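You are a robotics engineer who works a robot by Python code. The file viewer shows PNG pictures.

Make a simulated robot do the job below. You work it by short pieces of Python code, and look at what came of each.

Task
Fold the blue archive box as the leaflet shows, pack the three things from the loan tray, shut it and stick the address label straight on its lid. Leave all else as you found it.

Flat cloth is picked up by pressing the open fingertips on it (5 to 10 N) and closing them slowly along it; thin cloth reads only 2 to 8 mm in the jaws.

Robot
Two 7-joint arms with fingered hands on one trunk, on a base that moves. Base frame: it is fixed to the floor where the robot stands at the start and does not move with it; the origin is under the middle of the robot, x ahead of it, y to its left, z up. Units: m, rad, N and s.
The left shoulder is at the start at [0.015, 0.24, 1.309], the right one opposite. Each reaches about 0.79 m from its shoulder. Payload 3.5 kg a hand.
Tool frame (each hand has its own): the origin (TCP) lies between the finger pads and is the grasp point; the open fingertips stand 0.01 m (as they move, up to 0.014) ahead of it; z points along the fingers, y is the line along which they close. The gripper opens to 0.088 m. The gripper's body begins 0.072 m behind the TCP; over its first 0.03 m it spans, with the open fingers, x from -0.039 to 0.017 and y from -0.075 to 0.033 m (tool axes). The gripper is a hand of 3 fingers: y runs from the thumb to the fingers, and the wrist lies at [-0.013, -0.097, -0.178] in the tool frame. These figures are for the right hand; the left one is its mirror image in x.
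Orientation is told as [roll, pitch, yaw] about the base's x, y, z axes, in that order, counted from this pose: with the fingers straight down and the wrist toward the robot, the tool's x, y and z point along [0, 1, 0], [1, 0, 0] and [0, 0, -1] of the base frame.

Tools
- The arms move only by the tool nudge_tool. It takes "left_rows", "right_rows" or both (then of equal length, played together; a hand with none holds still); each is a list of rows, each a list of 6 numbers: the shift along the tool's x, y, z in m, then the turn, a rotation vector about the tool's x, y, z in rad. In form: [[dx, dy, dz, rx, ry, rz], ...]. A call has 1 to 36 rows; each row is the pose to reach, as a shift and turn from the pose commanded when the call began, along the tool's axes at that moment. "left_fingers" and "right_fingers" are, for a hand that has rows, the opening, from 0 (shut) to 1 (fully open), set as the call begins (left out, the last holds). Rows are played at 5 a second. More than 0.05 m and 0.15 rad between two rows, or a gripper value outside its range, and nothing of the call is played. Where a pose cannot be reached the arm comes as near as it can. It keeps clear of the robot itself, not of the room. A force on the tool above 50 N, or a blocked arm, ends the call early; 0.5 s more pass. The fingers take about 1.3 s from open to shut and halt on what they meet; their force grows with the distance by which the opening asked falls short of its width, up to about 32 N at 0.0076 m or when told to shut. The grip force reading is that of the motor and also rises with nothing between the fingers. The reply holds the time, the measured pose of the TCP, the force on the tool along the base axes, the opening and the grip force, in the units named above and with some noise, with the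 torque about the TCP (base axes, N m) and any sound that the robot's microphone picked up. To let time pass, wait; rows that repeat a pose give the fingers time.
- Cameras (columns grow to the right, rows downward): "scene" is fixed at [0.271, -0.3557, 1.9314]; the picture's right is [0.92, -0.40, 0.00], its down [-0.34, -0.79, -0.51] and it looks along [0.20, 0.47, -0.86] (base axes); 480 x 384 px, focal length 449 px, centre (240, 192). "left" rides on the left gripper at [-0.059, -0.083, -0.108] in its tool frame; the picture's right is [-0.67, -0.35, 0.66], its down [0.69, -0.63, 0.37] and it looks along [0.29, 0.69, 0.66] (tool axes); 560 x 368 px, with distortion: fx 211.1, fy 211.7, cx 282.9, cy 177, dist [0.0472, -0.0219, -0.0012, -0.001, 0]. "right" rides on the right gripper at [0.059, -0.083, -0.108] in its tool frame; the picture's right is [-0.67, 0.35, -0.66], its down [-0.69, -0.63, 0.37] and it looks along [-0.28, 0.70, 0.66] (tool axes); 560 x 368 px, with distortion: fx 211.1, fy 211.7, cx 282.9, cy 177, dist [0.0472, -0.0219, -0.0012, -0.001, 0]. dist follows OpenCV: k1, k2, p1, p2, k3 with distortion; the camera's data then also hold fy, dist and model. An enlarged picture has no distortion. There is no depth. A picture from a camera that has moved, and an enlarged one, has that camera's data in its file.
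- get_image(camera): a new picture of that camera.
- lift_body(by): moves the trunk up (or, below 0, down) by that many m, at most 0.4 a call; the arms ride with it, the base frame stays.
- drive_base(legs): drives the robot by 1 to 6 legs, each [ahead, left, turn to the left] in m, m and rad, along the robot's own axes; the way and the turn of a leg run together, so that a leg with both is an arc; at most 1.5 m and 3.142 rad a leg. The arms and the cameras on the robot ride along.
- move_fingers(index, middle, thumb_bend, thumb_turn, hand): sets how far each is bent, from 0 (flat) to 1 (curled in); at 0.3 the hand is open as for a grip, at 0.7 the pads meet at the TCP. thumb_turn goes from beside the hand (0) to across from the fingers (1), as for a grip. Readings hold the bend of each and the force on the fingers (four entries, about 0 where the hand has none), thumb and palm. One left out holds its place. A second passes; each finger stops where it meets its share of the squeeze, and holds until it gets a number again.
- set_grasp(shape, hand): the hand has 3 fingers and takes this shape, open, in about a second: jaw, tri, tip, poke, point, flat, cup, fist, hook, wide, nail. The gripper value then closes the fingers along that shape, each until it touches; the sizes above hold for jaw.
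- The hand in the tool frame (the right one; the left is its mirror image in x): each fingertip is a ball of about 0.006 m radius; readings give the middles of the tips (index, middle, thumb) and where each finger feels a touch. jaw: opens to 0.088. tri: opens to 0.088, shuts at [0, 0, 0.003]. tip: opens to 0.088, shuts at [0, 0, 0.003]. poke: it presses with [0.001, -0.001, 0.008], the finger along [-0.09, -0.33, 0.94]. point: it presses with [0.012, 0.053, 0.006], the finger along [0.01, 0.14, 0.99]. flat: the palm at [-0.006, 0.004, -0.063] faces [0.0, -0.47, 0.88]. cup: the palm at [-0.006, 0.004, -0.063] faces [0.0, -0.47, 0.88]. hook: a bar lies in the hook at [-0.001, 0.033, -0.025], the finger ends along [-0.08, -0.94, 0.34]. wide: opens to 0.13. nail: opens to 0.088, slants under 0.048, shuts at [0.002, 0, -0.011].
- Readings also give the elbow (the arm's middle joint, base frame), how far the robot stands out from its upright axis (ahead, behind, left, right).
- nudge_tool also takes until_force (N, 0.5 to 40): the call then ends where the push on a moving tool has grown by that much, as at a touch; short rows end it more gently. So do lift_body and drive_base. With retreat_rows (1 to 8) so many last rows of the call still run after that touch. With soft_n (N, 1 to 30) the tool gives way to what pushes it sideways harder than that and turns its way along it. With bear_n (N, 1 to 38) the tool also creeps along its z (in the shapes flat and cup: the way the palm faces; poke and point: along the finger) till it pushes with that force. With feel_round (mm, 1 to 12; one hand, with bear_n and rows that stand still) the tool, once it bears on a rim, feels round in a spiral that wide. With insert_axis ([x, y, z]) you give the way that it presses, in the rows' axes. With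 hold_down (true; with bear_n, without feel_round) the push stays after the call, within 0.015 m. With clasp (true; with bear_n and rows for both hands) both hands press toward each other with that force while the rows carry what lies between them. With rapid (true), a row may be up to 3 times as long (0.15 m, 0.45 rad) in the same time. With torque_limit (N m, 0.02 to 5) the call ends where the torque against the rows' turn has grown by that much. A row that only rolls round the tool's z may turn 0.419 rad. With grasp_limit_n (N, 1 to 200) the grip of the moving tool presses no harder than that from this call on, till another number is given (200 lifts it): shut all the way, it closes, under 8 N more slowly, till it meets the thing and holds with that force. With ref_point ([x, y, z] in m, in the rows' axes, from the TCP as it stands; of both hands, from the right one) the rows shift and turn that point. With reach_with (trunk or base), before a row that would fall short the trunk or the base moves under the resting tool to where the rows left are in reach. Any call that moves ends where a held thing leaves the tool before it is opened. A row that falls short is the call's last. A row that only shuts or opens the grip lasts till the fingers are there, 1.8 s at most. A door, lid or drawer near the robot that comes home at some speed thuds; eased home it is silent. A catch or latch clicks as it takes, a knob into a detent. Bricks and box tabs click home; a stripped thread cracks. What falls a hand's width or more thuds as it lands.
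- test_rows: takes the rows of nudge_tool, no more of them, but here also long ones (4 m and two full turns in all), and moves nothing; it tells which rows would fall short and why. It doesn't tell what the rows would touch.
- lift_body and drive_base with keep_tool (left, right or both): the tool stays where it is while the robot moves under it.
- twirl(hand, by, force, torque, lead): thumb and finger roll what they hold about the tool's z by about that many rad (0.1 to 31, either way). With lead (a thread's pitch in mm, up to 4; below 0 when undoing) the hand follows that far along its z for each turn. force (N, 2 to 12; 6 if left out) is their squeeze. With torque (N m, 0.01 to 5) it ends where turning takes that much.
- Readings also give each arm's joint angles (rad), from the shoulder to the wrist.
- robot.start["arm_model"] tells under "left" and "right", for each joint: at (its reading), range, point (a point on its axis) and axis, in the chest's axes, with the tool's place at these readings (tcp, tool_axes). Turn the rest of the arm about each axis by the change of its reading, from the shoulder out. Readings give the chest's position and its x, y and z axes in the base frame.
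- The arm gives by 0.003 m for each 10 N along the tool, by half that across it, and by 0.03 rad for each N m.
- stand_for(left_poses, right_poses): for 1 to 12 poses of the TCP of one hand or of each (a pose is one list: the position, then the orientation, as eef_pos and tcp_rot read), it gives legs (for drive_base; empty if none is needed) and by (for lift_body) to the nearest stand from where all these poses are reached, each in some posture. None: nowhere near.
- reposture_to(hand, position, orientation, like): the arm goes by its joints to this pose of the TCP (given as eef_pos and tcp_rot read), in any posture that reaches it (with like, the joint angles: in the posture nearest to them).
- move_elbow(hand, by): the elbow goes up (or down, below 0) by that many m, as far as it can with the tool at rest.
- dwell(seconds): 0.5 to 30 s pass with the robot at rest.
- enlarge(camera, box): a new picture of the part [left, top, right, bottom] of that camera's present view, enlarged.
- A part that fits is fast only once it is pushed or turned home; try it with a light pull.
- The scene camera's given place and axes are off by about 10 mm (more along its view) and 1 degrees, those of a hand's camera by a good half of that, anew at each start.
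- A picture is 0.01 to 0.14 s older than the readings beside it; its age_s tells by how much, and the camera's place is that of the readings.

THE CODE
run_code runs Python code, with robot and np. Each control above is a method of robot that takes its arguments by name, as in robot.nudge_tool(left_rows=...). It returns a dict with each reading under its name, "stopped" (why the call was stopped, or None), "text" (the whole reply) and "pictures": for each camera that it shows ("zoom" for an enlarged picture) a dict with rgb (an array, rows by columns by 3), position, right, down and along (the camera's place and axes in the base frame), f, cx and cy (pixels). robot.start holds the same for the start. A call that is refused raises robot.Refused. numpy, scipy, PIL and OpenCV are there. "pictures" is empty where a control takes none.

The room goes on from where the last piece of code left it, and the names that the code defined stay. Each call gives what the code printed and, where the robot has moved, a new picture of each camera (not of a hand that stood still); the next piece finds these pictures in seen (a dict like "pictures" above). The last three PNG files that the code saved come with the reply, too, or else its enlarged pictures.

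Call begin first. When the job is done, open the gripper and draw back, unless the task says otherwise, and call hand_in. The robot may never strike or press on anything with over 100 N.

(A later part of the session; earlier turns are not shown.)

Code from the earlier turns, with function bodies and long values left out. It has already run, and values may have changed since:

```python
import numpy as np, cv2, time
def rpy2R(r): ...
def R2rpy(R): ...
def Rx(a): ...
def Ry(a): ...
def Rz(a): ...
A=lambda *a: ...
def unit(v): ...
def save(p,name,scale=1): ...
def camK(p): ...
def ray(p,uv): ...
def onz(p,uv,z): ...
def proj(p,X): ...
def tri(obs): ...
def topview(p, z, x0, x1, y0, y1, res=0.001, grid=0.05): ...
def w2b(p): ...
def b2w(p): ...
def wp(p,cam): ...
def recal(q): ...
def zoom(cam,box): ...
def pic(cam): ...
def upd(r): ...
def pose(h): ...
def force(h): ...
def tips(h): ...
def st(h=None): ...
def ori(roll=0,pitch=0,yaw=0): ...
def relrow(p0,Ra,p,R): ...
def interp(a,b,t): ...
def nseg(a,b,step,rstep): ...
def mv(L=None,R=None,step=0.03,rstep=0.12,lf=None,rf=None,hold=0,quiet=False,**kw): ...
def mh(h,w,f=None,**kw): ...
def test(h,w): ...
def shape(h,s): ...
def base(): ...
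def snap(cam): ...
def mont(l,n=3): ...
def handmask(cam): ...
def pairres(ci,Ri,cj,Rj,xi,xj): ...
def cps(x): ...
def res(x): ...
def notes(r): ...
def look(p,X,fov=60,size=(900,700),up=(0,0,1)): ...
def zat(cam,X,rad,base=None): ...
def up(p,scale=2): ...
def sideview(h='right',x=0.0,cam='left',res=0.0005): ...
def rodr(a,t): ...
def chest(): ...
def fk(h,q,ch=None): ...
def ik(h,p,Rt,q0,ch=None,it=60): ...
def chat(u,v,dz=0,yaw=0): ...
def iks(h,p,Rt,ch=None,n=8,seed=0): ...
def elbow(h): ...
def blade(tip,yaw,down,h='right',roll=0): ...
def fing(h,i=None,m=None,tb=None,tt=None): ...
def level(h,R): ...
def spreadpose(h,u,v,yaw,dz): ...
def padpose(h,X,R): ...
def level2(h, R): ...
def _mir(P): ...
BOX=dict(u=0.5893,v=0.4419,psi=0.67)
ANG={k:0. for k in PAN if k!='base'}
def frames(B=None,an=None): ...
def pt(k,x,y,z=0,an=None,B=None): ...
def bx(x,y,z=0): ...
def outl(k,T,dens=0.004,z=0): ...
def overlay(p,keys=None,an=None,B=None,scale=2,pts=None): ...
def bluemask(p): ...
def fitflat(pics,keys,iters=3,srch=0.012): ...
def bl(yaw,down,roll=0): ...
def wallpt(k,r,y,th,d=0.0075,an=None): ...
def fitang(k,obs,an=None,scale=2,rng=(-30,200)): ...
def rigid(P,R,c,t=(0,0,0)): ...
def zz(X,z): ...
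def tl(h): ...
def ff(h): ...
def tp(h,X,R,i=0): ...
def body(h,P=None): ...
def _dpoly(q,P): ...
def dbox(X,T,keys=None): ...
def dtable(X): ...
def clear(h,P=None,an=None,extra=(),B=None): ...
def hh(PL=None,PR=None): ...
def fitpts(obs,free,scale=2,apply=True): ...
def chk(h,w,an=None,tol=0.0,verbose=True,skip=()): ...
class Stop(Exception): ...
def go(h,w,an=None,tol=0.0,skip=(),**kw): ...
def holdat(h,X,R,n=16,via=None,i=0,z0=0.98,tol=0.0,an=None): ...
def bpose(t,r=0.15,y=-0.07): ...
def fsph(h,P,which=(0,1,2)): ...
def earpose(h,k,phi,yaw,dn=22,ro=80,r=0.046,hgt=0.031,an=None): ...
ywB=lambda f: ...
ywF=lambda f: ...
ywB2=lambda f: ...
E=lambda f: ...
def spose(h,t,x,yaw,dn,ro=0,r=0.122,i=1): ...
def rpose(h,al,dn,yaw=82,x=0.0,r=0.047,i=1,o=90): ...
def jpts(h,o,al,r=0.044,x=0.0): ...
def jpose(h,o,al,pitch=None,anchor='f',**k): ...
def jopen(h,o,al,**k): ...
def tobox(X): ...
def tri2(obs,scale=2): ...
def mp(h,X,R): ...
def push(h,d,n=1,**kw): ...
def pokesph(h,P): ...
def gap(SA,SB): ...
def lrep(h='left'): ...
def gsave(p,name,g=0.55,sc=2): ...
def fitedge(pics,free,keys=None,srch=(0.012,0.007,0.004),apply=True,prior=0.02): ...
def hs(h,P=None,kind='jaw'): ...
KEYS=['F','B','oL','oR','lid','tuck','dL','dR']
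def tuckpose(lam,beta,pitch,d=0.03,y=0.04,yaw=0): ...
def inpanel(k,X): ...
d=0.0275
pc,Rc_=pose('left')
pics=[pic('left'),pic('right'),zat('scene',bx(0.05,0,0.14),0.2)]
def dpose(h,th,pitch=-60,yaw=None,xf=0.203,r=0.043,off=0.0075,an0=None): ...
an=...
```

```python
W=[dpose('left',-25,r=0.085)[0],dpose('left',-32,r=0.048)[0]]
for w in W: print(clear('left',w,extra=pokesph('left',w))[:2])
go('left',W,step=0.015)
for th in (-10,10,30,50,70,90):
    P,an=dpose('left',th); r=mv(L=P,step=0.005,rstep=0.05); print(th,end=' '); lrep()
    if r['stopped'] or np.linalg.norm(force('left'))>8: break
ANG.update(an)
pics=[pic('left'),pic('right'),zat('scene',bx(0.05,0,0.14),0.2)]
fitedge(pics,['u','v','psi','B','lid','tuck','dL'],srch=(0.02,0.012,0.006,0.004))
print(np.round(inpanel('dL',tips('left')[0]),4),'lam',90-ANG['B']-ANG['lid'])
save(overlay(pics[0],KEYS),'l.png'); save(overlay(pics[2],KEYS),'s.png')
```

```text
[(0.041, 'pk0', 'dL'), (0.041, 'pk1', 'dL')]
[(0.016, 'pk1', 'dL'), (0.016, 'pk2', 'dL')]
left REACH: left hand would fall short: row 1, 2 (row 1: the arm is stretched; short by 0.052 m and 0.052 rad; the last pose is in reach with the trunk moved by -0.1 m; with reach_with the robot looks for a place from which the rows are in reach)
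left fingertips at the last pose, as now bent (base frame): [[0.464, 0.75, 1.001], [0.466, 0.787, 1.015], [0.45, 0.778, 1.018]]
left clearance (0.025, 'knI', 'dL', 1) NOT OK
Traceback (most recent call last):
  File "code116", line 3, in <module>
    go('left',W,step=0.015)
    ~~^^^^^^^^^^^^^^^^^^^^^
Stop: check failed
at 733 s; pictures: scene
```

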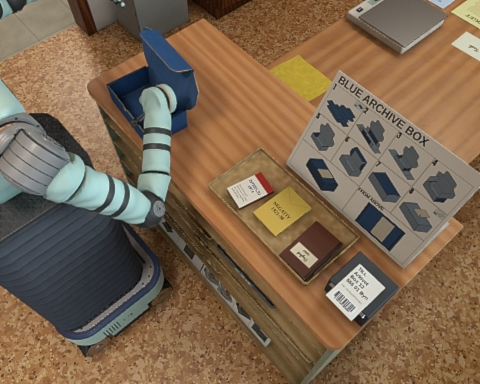

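```python
W=[dpose('left',-6,r=0.075,yaw=85)[0],dpose('left',-15,r=0.046,yaw=86)[0]]
for w in W: print(clear('left',w,extra=pokesph('left',w))[:2], np.round(inpanel('dL',w[0]+w[1]@tl('left')[0]),4))
go('left',W,step=0.012)
for th in (-5,10,30,50,70,90):
    P,an=dpose('left',th,yaw=np.interp(th,[0,60,140],[86,84,72])); r=mv(L=P,step=0.005,rstep=0.05); print(th,end=' '); lrep()
    if r['stopped'] or np.linalg.norm(force('left'))>8: break
ANG.update(an)
pics=[pic('left'),pic('right'),zat('scene',bx(0.05,0,0.14),0.2)]
fitedge(pics,['u','v','psi','B','lid','tuck','dL'],srch=(0.02,0.012,0.006,0.004))
print(np.round(inpanel('dL',tips('left')[0]),4),'lam',90-ANG['B']-ANG['lid'])
save(overlay(pics[0],KEYS),'l.png'); save(overlay(pics[2],KEYS),'s.png')
```

```text
[(0.02, 'pk0', 'dL'), (0.026, 'pk1', 'dL')] [ 0.203   0.1749 -0.021 ]
[(0.003, 'pk1', 'dL'), (0.01, 'pk0', 'dL')] [ 0.203   0.1434 -0.0224]
-5 [ 0.1  1.5 -0.6] [0.9, 0.0, 0.1, 0.0, 0.0, 0.0] 0.0 [ 1.4 -0.  18.2] [[0.109, 0.145, 0.127], [0.117, 0.184, 0.145], [0.104, 0.179, 0.142]]
10 [ 2.5  1.1 -1.2] [1.6, 0.1, 0.0, 0.0, 0.0, 0.0] 0.0 [ 1.4 -0.8 17.5] [[0.099, 0.147, 0.132], [0.106, 0.185, 0.15], [0.093, 0.18, 0.147]]
30 [0.6 1.6 0.6] [4.6, 0.0, 0.1, 0.0, 0.0, 0.0] 0.0 [ 1.4 -0.3 16.5] [[0.086, 0.144, 0.134], [0.092, 0.181, 0.153], [0.079, 0.175, 0.15]]
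50 [ 0.8  1.6 -1.6] [1.6, 0.0, 0.0, 0.0, 0.1, 0.0] 0.0 [-0.  -0.4 17.7] [[0.07, 0.135, 0.144], [0.076, 0.173, 0.16], [0.064, 0.168, 0.158]]
70 [ 1.4  1.3 -0.4] [1.8, 0.0, 0.0, 0.0, 0.0, 0.0] 0.0 [ 0.1 -1.1 17.7] [[0.067, 0.121, 0.144], [0.07, 0.163, 0.16], [0.058, 0.157, 0.157]]
90 [3.3 3.4 0.5] [3.6, 0.0, 0.0, 0.2, 0.5, 0.1] 0.0 [-0.3 -0.6 17.5] [[0.057, 0.115, 0.146], [0.059, 0.153, 0.163], [0.048, 0.147, 0.16]]
fitedge {'u': 0.5363, 'v': 0.4453, 'psi': -5.0, 'B': 84.7, 'lid': 2.6, 'tuck': 94.0, 'dL': 122.1} med mm 0.66 {'F': (32, 0.2), 'B': (7, 0.7), 'oL': (20, -0.6), 'oR': (10, -0.4), 'lid': (5, -1.0), 'tuck': (7, -0.3), 'dL': (7, -0.2), 'dR': (0, 0.0)}
[ 0.2129  0.116  -0.0172] lam 2.6637380569516504
at 742 s; pictures: scene, left, l.png, s.png
```

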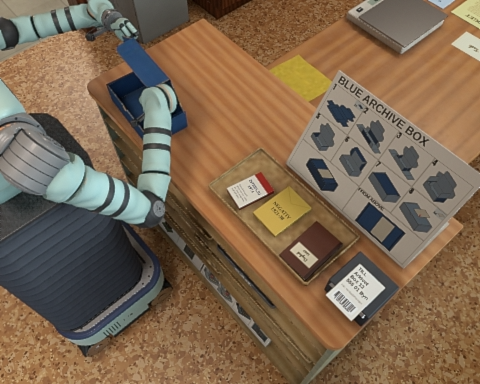

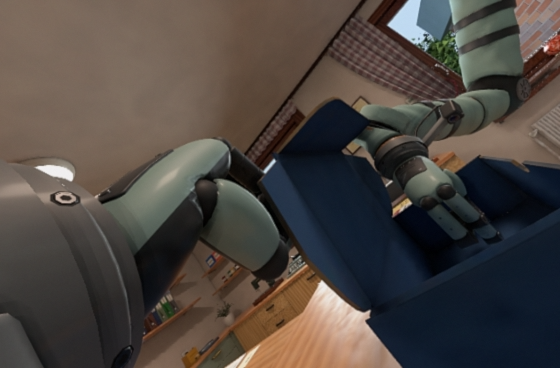

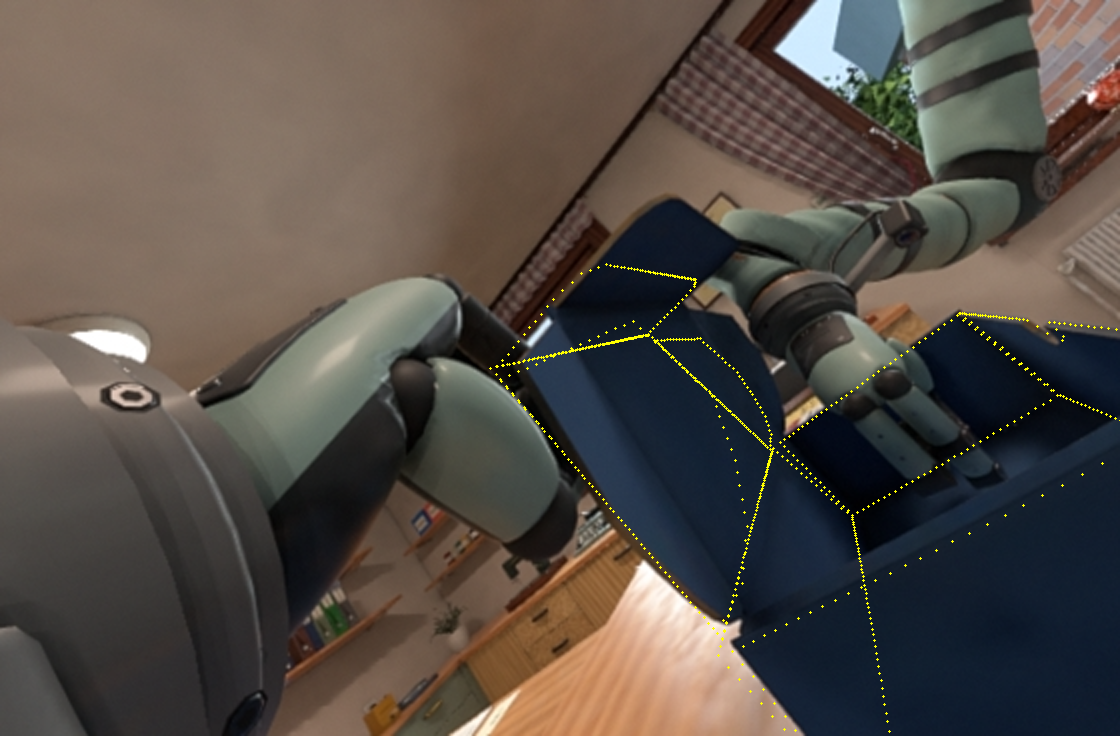

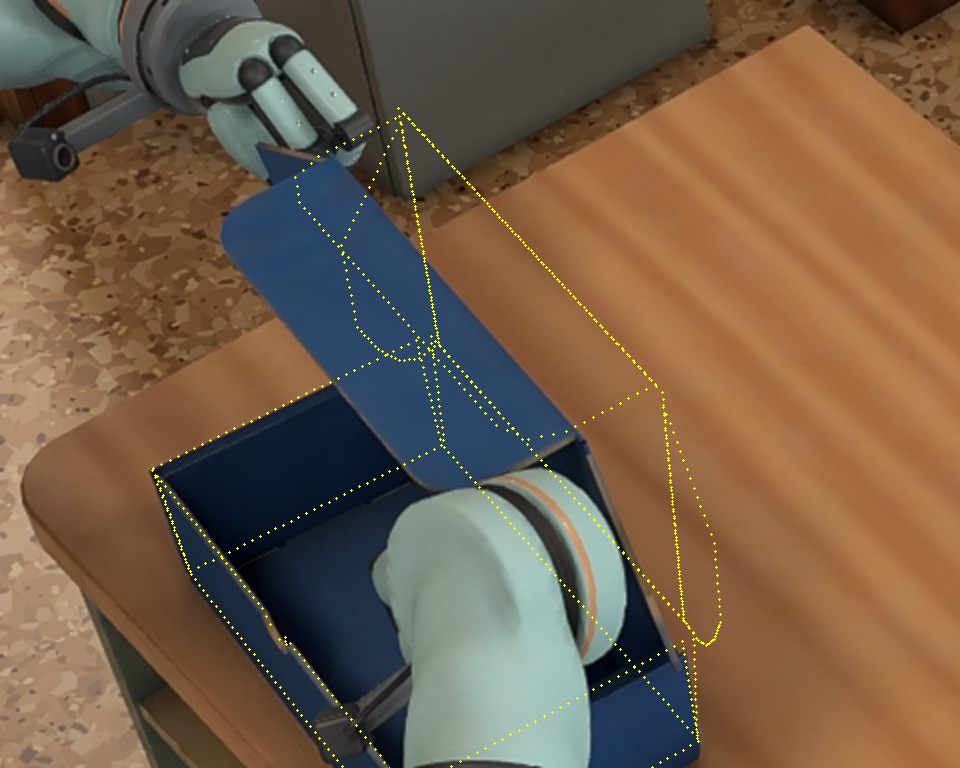

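```python
BOX.update(u=0.5333,v=0.4418,psi=-6.4); ANG.update(B=88,lid=18,tuck=90,dL=38)
fitedge(pics,['B','lid','tuck','dL','dR'],srch=(0.02,0.012,0.006,0.004))
print(np.round(inpanel('dL',tips('left')[0]),4),'lam',90-ANG['B']-ANG['lid'])
save(overlay(pics[0],KEYS),'l0.png')
pc,Rc_=pose('left'); Rb=Rz(BOX['psi'])
mv(L=[(pc+Rb@A(0.02,0.015,-0.005),Rc_),(pc+Rb@A(0.035,0.065,-0.01),Rc_)],step=0.008)
ANG.update(lid=0,dL=25)
pics=[pic('left'),pic('right'),zat('scene',bx(0.05,0,0.14),0.2)]
fitedge(pics,['B','lid','tuck','dL','dR'],srch=(0.03,0.02,0.012,0.006,0.004))
print('lam',90-ANG['B']-ANG['lid']); lrep()
save(overlay(pics[0],KEYS),'l.png'); save(overlay(pics[2],KEYS),'s.png')
```

```text
fitedge {'B': 90.2, 'lid': 9.4, 'tuck': 82.8, 'dL': 51.1, 'dR': 10.6} med mm 1.02 {'F': (20, 0.4), 'B': (6, -3.9), 'oL': (26, -2.0), 'oR': (10, -2.3), 'lid': (28, -1.2), 'tuck': (52, -0.4), 'dL': (3, -0.6), 'dR': (13, 0.5)}
[ 0.2142  0.1083 -0.0115] lam -9.577556460120572
fitedge {'B': 83.2, 'lid': 12.4, 'tuck': 80.4, 'dL': 50.4, 'dR': 16.4} med mm 1.28 {'F': (22, 0.4), 'B': (11, 0.2), 'oL': (39, -2.2), 'oR': (12, -1.1), 'lid': (33, -1.5), 'tuck': (56, -0.3), 'dL': (15, -1.1), 'dR': (9, 0.2)}
lam -5.5962649760700955
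[-0.6  0.5 -0.4] [0.0, 0.0, 0.0, 0.1, 0.0, 0.0] 0.0 [-0.2 -0.6 16.4] [[0.091, 0.179, 0.133], [0.093, 0.217, 0.151], [0.083, 0.211, 0.149]]
at 745 s; pictures: scene, left, l0.png, l.png, s.png
```

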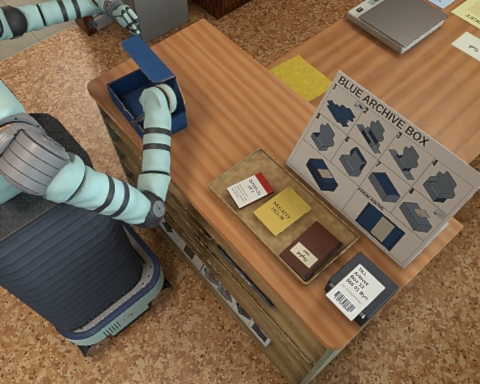

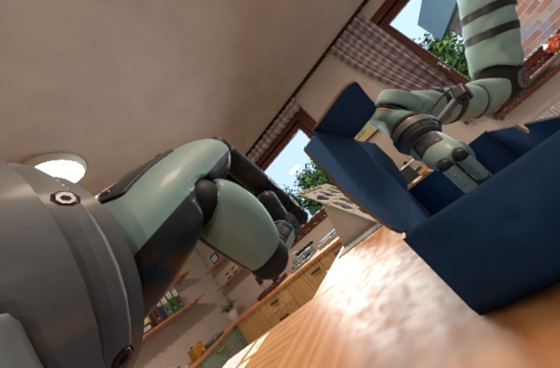

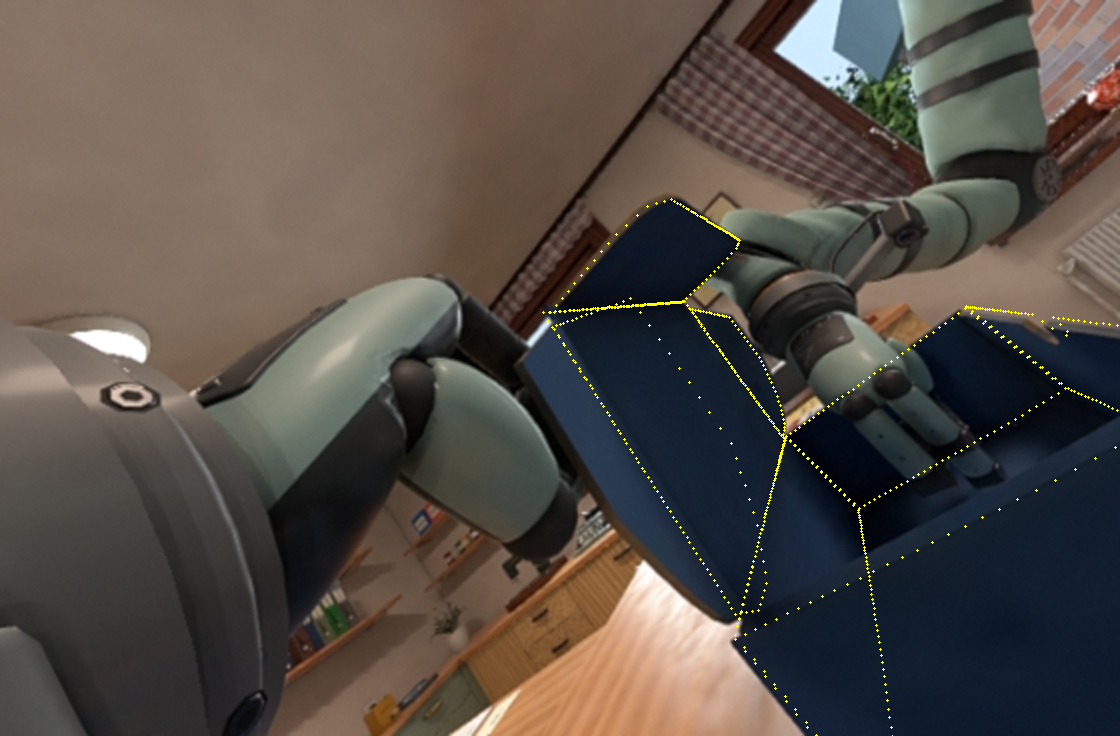

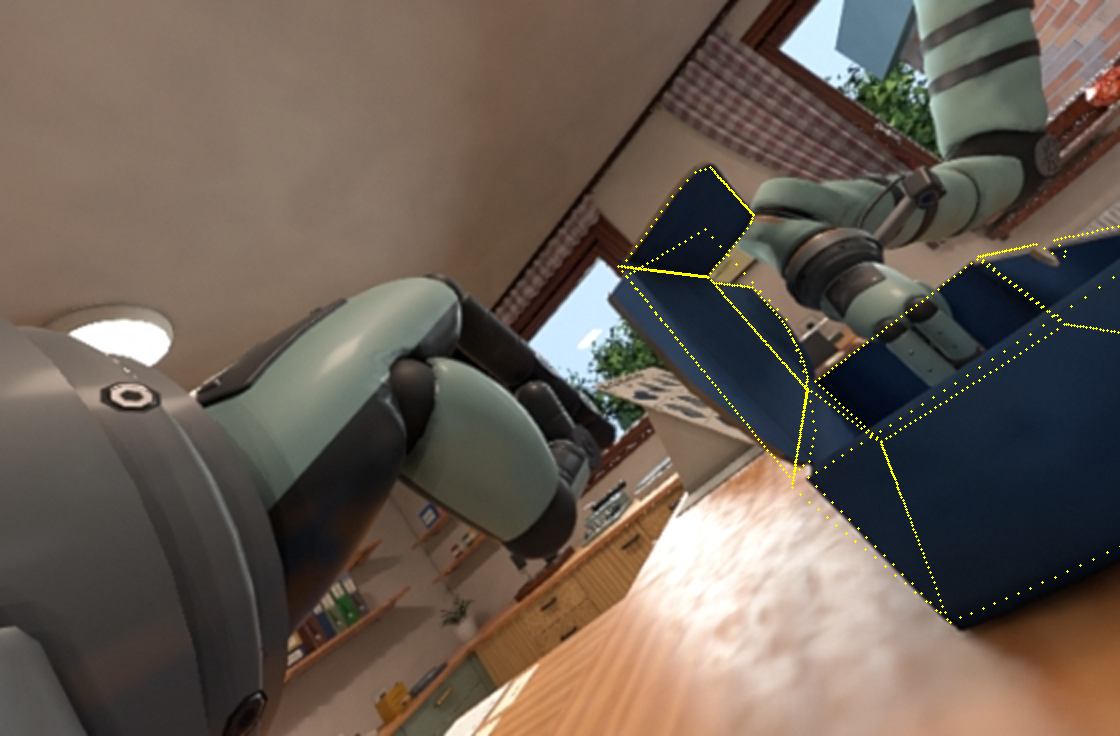

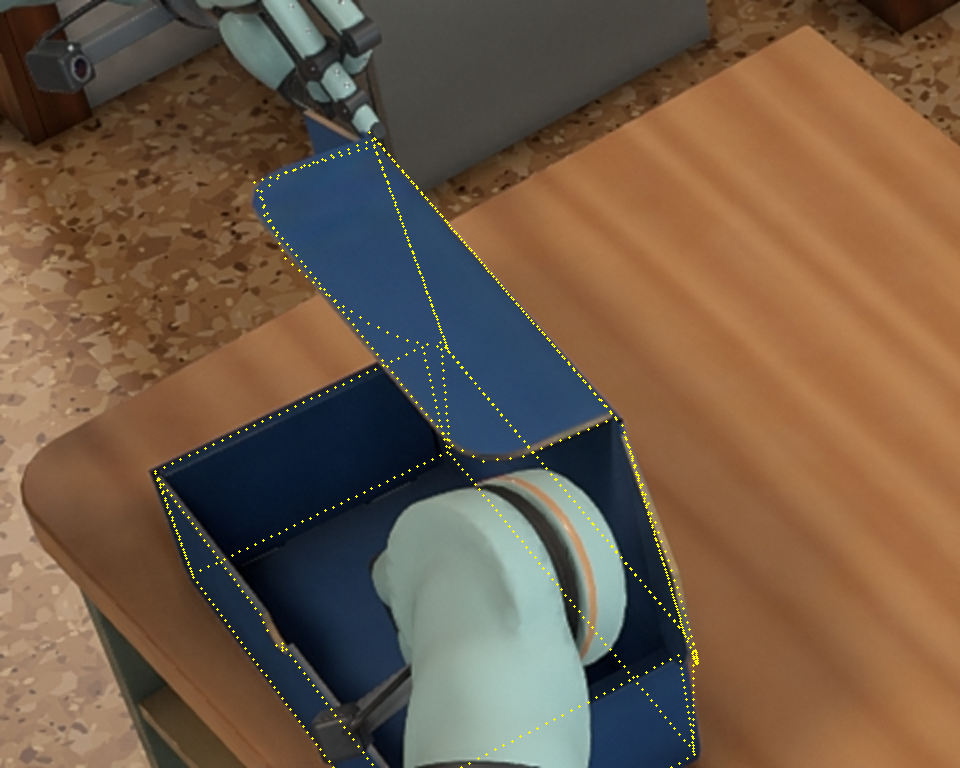

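```python
ANG.update(B=88,lid=7,dL=12)
fitpts([(pics[0],'dL',(0.236,0.161),(609,297)),(pics[2],'dL',(0.236,0.161),(305,113)),(pics[0],'lid',(0.263,0.1025),(620,266)),(pics[2],'lid',(0.263,0.1025),(374,136)),(pics[2],'lid',(0.263,-0.1025),(618,418)),(pics[0],'lid',(0.134,0.1025),(803,462))],['B','lid','dL'])
fitedge(pics,['lid','tuck','dL'],srch=(0.005,0.004))
Rh2=Rz(BOX['psi'])@ori(0,-3,18); Xh=bx(0.008,0.012,0)
pc,Rc_=pose('right'); t0=tips('right')[0]
W=[(pc+A(-0.004,0,0.012),Rc_),tp('right',t0+A(-0.012,0,0.028),Rz(BOX['psi'])@ori(0,-3,65)),tp('right',t0+A(-0.008,0.01,0.028),Rz(BOX['psi'])@ori(0,-3,40)),tp('right',zz(Xh,0.91),Rh2),tp('right',zz(Xh,0.889),Rh2)]
for w in W: print(clear('right',w,extra=pokesph('right',w)[2:]))
print(chk('right',W))
def dpose(h,th,lam,B,pitch=-62,yaw=None,xf=0.168,r=0.036,off=0.0075):
    n,s=('dL',1) if h=='left' else ('dR',-1)
    if yaw is None: yaw=np.interp(th,[0,60,140],[90,86,72])
    an={n:th,'B':B,'lid':90-B-lam}
    return tp(h,pt(n,xf,s*(0.1025+r),-off,an),Rz(BOX['psi'])@ori(0,pitch,-s*yaw)),an
for a in ((0,-5,88),(30,-9,90),(50,-12,90),(70,-11,90),(90,-7,90),(110,0,87),(125,6,85),(140,10,83)):
    P,an=dpose('left',*a)
    print(a,np.round(tobox(P[0]),3),clear('left',P,an,extra=pokesph('left',P))[:3],gap(hs('left',P,'poke'),hs('right',W[-1],'poke')),clear('right',W[-1],an,extra=pokesph('right',W[-1])[2:])[:2])
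```

```text
fitpts {'B': 90.2, 'lid': 1.7, 'dL': 5.7} res [1.3 1.3 2.  3.9 3.  4.2]
fitedge {'lid': 1.8, 'tuck': 84.6, 'dL': 6.4} med mm 1.14 {'F': (22, 0.4), 'B': (6, -1.7), 'oL': (39, -2.2), 'oR': (12, -1.1), 'lid': (24, -1.2), 'tuck': (57, 0.0), 'dL': (28, 0.0), 'dR': (7, 0.4)}
[(-0.003, 'wrist', 'tuck'), (0.014, 'wrist0', 'tuck'), (0.018, 'flange', 'sR')]
[(0.021, 'pk7', 'F'), (0.021, 'wrist', 'tuck'), (0.021, 'wrist0', 'tuck')]
[(0.012, 'pk7', 'F'), (0.026, 'pk6', 'F'), (0.028, 'thb', 'F')]
[(0.022, 'pk3', 'B'), (0.024, 'knM', 'lid'), (0.025, 'pk4', 'lid')]
[(0.008, 'flange', 'F'), (0.02, 'pk6', 'base'), (0.022, 'pk3', 'B')]
right clearance (-0.003, 'wrist', 'tuck', 0) NOT OK
False
(0, -5, 88) [0.076 0.14  0.102] [(-0.002, 'pk1', 'dL'), (0.0, 'pk0', 'dL'), (0.004, 'pk2', 'dL')] (0.121, 'pk0', 'knI') [(0.008, 'flange', 'F'), (0.02, 'pk6', 'base')]
(30, -9, 90) [0.053 0.139 0.099] [(0.004, 'pk0', 'dL'), (0.009, 'pk1', 'dL'), (0.01, 'pk6', 'dL')] (0.113, 'pk0', 'knI') [(0.008, 'flange', 'F'), (0.02, 'pk6', 'base')]
(50, -12, 90) [0.04  0.133 0.096] [(0.006, 'pk0', 'dL'), (0.014, 'pk1', 'dL'), (0.014, 'pk6', 'dL')] (0.105, 'pk0', 'knI') [(0.008, 'flange', 'F'), (0.02, 'pk6', 'base')]
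(70, -11, 90) [0.032 0.124 0.095] [(0.006, 'pk0', 'dL'), (0.015, 'pk1', 'dL'), (0.016, 'pk3', 'dL')] (0.095, 'pk0', 'knI') [(0.008, 'flange', 'F'), (0.02, 'pk6', 'base')]
(90, -7, 90) [0.029 0.112 0.097] [(0.006, 'pk0', 'dL'), (0.011, 'pk3', 'dL'), (0.016, 'pk1', 'dL')] (0.084, 'pk0', 'knI') [(0.008, 'flange', 'F'), (0.02, 'pk6', 'base')]
(110, 0, 87) [0.036 0.099 0.101] [(0.006, 'pk0', 'dL'), (0.007, 'pk3', 'dL'), (0.016, 'pk1', 'dL')] (0.074, 'pk0', 'knI') [(0.008, 'flange', 'F'), (0.02, 'pk6', 'base')]
(125, 6, 85) [0.044 0.09  0.105] [(0.007, 'pk0', 'dL'), (0.007, 'pk3', 'dL'), (0.015, 'pk5', 'dL')] (0.069, 'pk0', 'knI') [(0.008, 'flange', 'F'), (0.02, 'pk6', 'base')]
(140, 10, 83) [0.054 0.082 0.105] [(0.006, 'pk3', 'dL'), (0.007, 'pk0', 'dL'), (0.012, 'pk5', 'dL')] (0.065, 'pk0', 'knI') [(0.008, 'flange', 'F'), (0.02, 'pk6', 'base')]
at 745 s; pictures: scene
```

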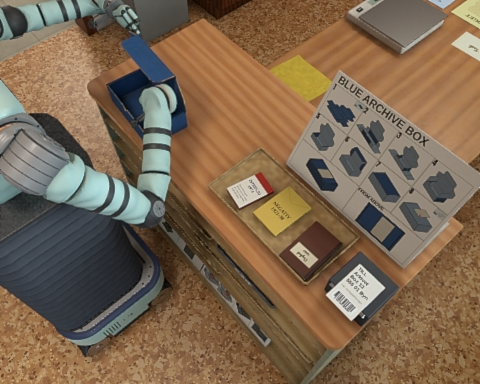

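```python
r=push('right',(0,0,0.009),2,hold=1); lrep('right')
Rh2=Rz(BOX['psi'])@ori(0,1,20); Xh=bx(0.010,0.012,0)
pc,Rc_=pose('right'); t0=tips('right')[0]
W=[(pc+A(-0.012,-0.002,0.008),Rc_),tp('right',t0+A(-0.012,0,0.028),Rz(BOX['psi'])@ori(0,-3,65)),tp('right',t0+A(-0.006,0.01,0.03),Rz(BOX['psi'])@ori(0,-1,40)),tp('right',zz(Xh,0.912),Rh2)]
go('right',W,step=0.01,rstep=0.08,tol=-0.002)
mh('right',tp('right',zz(Xh,0.897),Rh2),step=0.005,quiet=True)
mh('right',tp('right',zz(Xh,0.88),Rh2),step=0.002,until_force=3,quiet=True)
mh('right',(None,None),hold=6,bear_n=18,quiet=True); lrep('right')
pics=[pic('left'),pic('right'),zat('scene',bx(0.05,0,0.14),0.2)]
fitedge(pics,['u','v','psi','B','lid','tuck','dL','dR'],srch=(0.008,0.005,0.004))
print('lam',90-ANG['B']-ANG['lid'])
save(overlay(pics[0],KEYS),'l.png'); save(overlay(pics[1],KEYS),'r.png'); save(overlay(pics[2],KEYS),'s.png')
```

```text
[-0.1 -0.3 -0.5] [0.1, 0.0, 0.0, 0.0, 0.1, 0.0] 0.0 [ 0.7 -0.2  0.9] [[-0.009, -0.027, 0.008], [-0.001, -0.035, 0.049], [-0.012, -0.032, 0.044]]
[ 2.   0.2 14.2] [14.1, 0.1, 0.1, 0.1, 0.0, 0.0] 0.0 [ 0.  -0.5 -0.4] [[0.003, 0.011, 0.006], [0.009, 0.003, 0.045], [0.006, 0.014, 0.04]]
fitedge {'u': 0.5334, 'v': 0.444, 'psi': -4.8, 'B': 84.8, 'lid': 10.5, 'tuck': 81.8, 'dL': 4.9, 'dR': 21.5} med mm 0.78 {'F': (15, 0.7), 'B': (11, 0.8), 'oL': (15, -0.1), 'oR': (6, 0.7), 'lid': (35, -0.5), 'tuck': (73, 0.4), 'dL': (12, 0.2), 'dR': (11, -0.4)}
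lam -5.311434976475637
at 755 s; pictures: scene, right, l.png, r.png, s.png
```

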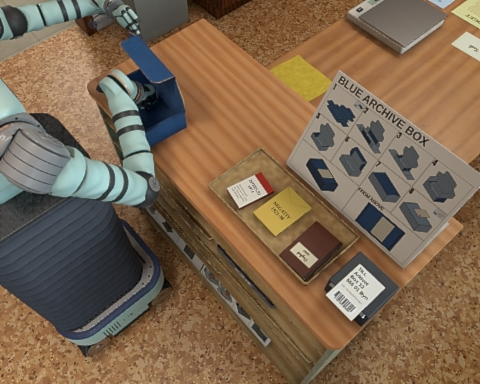

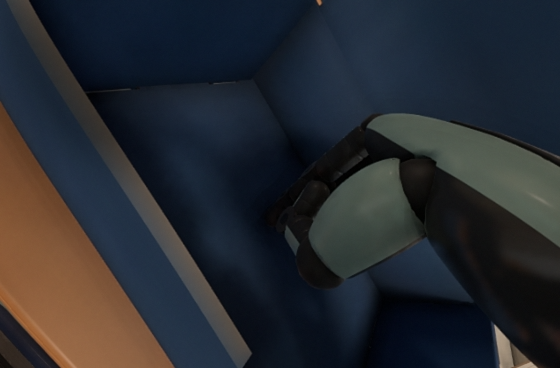

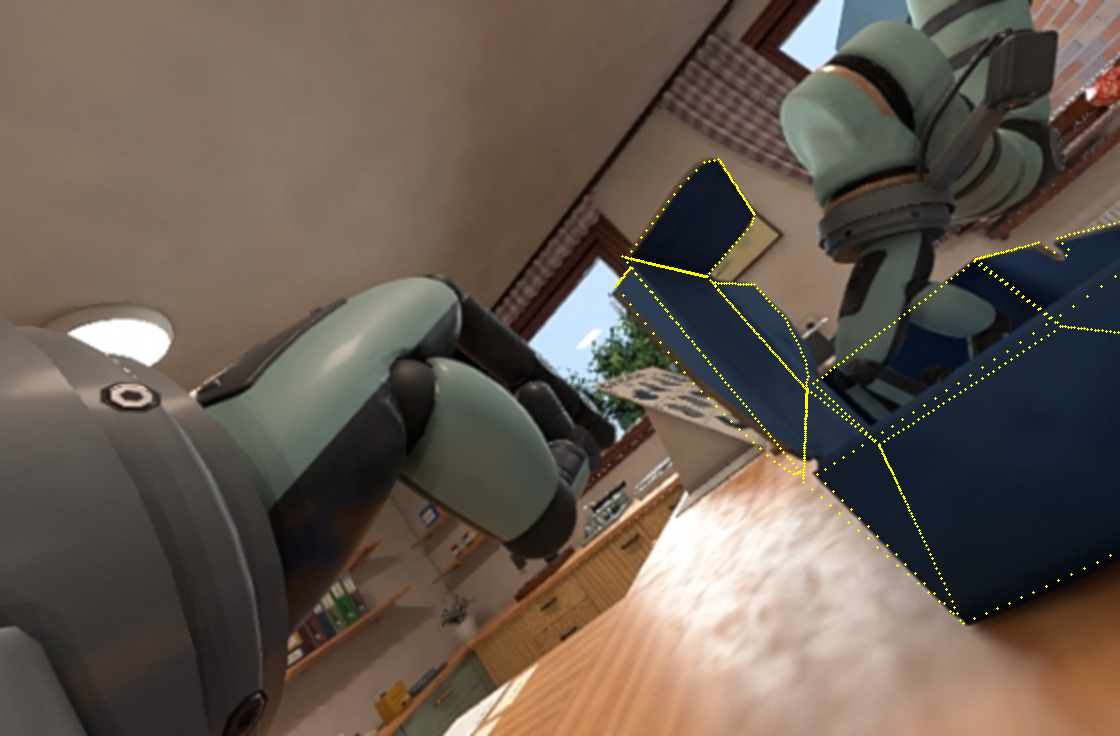

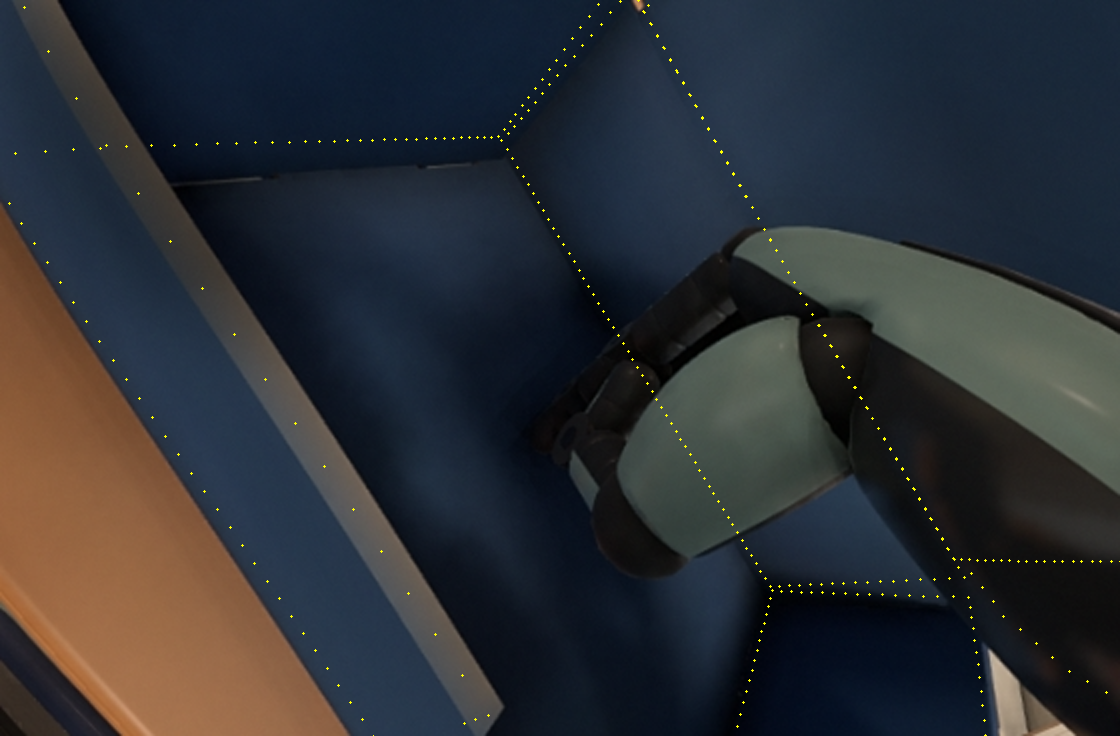

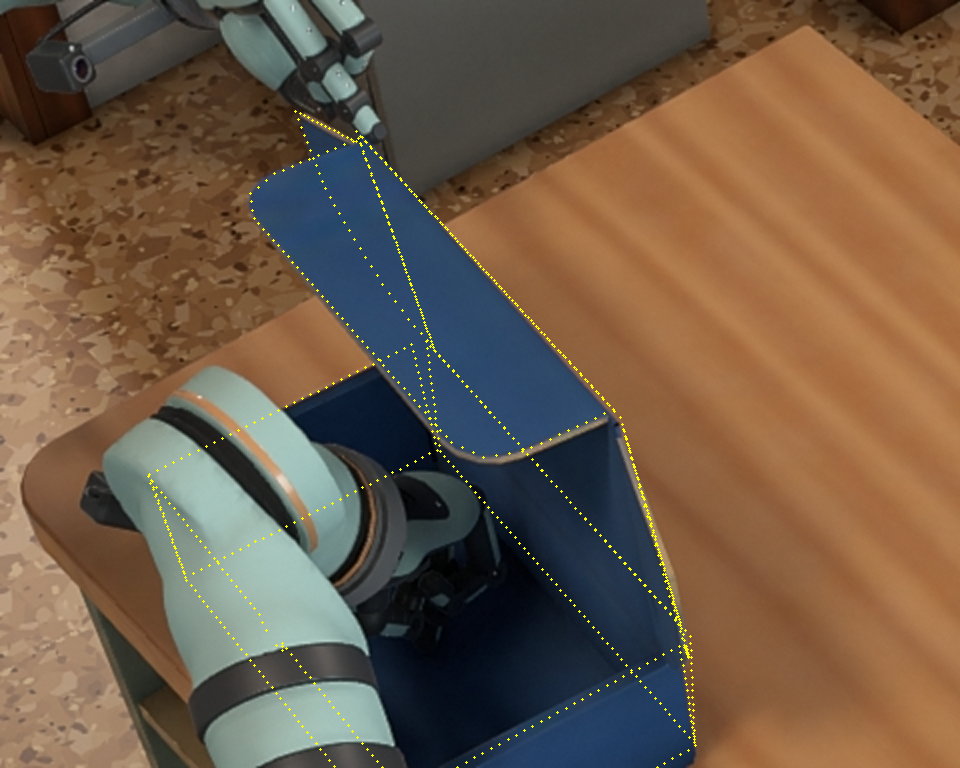

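```python
BOX.update(psi=-5.6,v=0.443); ANG.update(B=88,lid=6)
W=[dpose('left',-8,-4,88,r=0.07)[0],dpose('left',-14,-4,88,r=0.038)[0]]
go('left',W,step=0.012)
def dlook(h,th0=None,show=True):
    global pics
    n='dL' if h=='left' else 'dR'
    pics=[pic('left'),pic('right'),zat('scene',bx(0.05,0,0.14),0.2)]
    fitedge(pics,['lid','tuck'],keys=['tuck','lid'],srch=(0.02,0.012,0.006,0.004))
    q=inpanel('lid',tips(h)[0]); dy=abs(q[1])-0.1025; rr=np.hypot(dy,q[2]); th=np.degrees(np.arctan2(q[2],dy)+np.arcsin(min(1,0.0075/rr)))
    ANG[n]=float(th); print('lam %.1f'%(90-ANG['B']-ANG['lid']),'finger xf %.3f r %.3f th %.0f'%(q[0],rr,th))
    if show: save(overlay(pics[0],KEYS),'l.png'); save(overlay(pics[1],KEYS),'r.png'); save(overlay(pics[2],KEYS),'s.png')
    return th,rr
for a in ((5,-5,88),(20,-8,90),(35,-11,90),(50,-13,90),(65,-13,90)):
    P,an=dpose('left',*a); r=mv(L=P,step=0.004,rstep=0.05,hold=1); print(a,end=' '); lrep()
    if r['stopped'] or np.linalg.norm(force('left'))>9: break
ANG.update(an); dlook('left')
```

```text
(5, -5, 88) [ 0.4 -0.  -0.2] [0.1, 0.0, 0.0, 0.0, 0.0, 0.0] 0.0 [-5.   0.1 20.8] [[0.071, 0.14, 0.101], [0.08, 0.178, 0.118], [0.068, 0.174, 0.116]]
(20, -8, 90) [2.  1.2 0.5] [2.0, 0.1, 0.0, 0.1, 0.1, 0.1] 0.0 [-4.3 -0.4 21. ] [[0.06, 0.139, 0.101], [0.068, 0.177, 0.118], [0.057, 0.173, 0.116]]
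(35, -11, 90) [4.4 0.8 0.7] [3.6, 0.0, 0.0, 0.1, 0.0, 0.1] 0.0 [-3.4 -0.2 20.2] [[0.046, 0.134, 0.098], [0.053, 0.174, 0.113], [0.042, 0.169, 0.111]]
(50, -13, 90) [ 3.3 -0.3  1.6] [2.9, 0.1, 0.0, 0.0, 0.1, 0.0] 0.0 [-2.9 -0.6 20.5] [[0.037, 0.133, 0.093], [0.045, 0.171, 0.11], [0.034, 0.167, 0.108]]
(65, -13, 90) [ 1.6  2.2 -0.8] [2.5, 0.0, 0.0, 0.1, 0.0, 0.1] 0.0 [-3.  -1.4 21.2] [[0.032, 0.125, 0.093], [0.039, 0.163, 0.109], [0.028, 0.158, 0.108]]
fitedge {'lid': 7.0, 'tuck': 86.7} med mm 0.75 {'tuck': (58, 0.5), 'lid': (33, -0.7)}
lam -7.0 finger xf 0.165 r 0.039 th 66
at 763 s; pictures: scene, left, l.png, r.png, s.png
```

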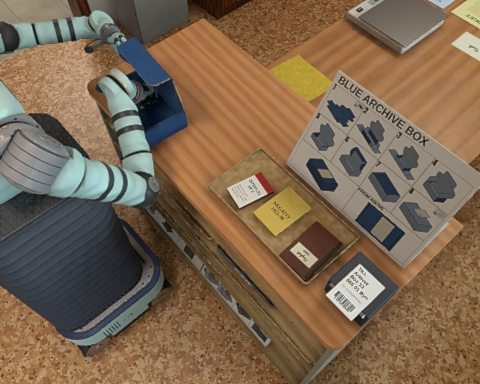

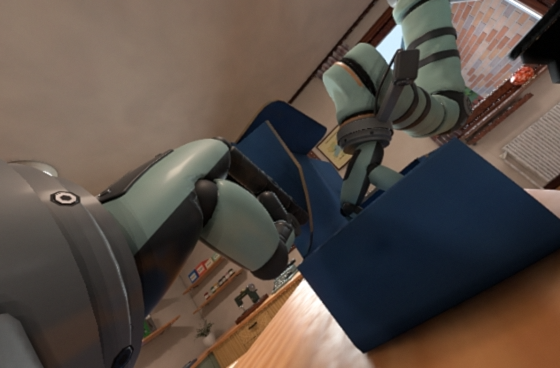

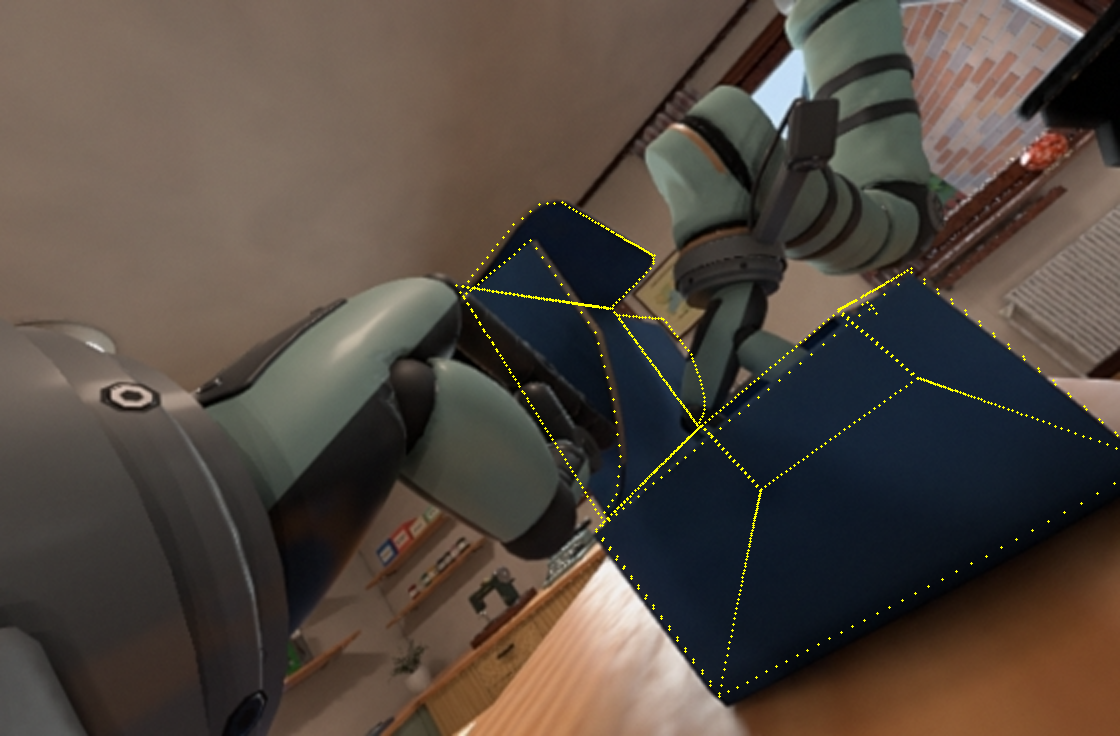

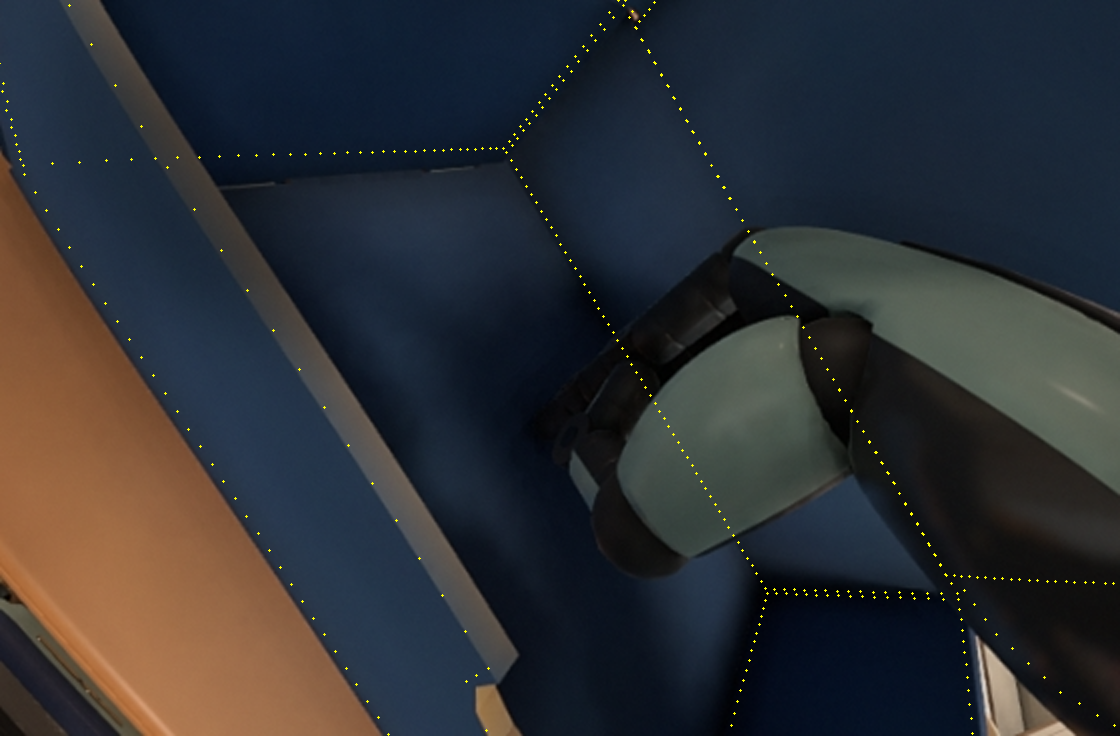

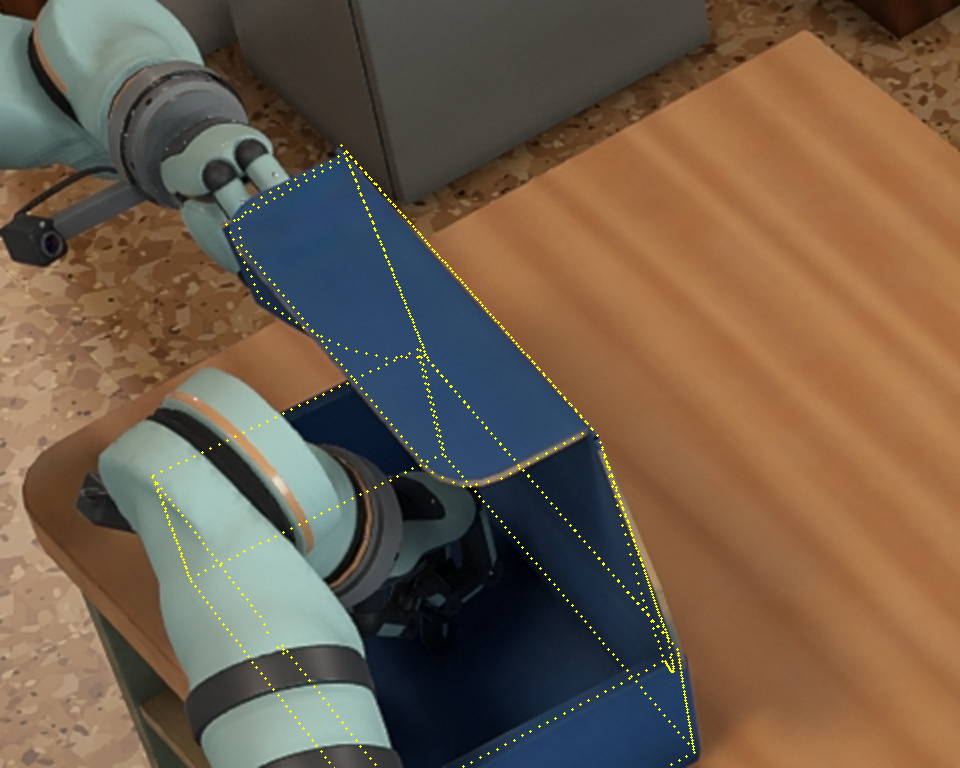

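```python
for a,xf in (((80,-5,90),0.173),((95,-2,89),0.177),((110,3,87),0.178),((122,7,86),0.178)):
    P,an=dpose('left',*a,xf=xf,r=0.038); r=mv(L=P,step=0.004,rstep=0.05,hold=1); print(a,end=' '); lrep()
    if r['stopped'] or np.linalg.norm(force('left'))>9: break
    ANG.update(an); th,rr=dlook('left')
    if rr>0.046: break
```

```text
(80, -5, 90) [ 0.3  0.8 -0.9] [1.8, 0.0, 0.1, 0.1, 0.1, 0.0] 0.0 [ 1.3  0.3 19.1] [[0.031, 0.115, 0.105], [0.033, 0.155, 0.12], [0.022, 0.149, 0.118]]
fitedge {'lid': 1.0, 'tuck': 84.3} med mm 0.64 {'tuck': (54, 0.8), 'lid': (26, -0.5)}
lam -1.0 finger xf 0.173 r 0.038 th 83
(95, -2, 89) [-0.2  1.4  0.2] [1.8, 0.1, 0.1, 0.1, 0.0, 0.0] 0.0 [ 5.4  0.3 15.4] [[0.029, 0.106, 0.106], [0.031, 0.146, 0.12], [0.019, 0.14, 0.119]]
fitedge {'lid': 2.5, 'tuck': 83.6} med mm 0.80 {'tuck': (50, 0.6), 'lid': (25, -1.0)}
lam -1.5 finger xf 0.175 r 0.039 th 96
(110, 3, 87) [ 0.2  1.9 -0.5] [2.1, 0.2, 0.1, 0.0, 0.1, 0.0] 0.0 [ 0.1 -0.9  8.6] [[0.035, 0.096, 0.115], [0.035, 0.137, 0.13], [0.024, 0.131, 0.128]]
fitedge {'lid': 4.0, 'tuck': 82.0} med mm 1.12 {'tuck': (53, -0.3), 'lid': (21, -1.5)}
lam -1.0 finger xf 0.183 r 0.036 th 112
   left off target by 0.0030 m 0.3 deg
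(122, 7, 86) [-0.9  3.6  0.4] [3.2, 0.0, 0.0, 0.1, 0.1, 0.0] 0.0 [-2.4 -1.4  8.9] [[0.04, 0.091, 0.115], [0.038, 0.132, 0.129], [0.027, 0.124, 0.128]]
fitedge {'lid': 2.8, 'tuck': 82.1} med mm 1.22 {'tuck': (54, 0.0), 'lid': (22, -1.5)}
lam 1.2 finger xf 0.182 r 0.035 th 121
at 769 s; pictures: scene, right, left, l.png, r.png, s.png
```

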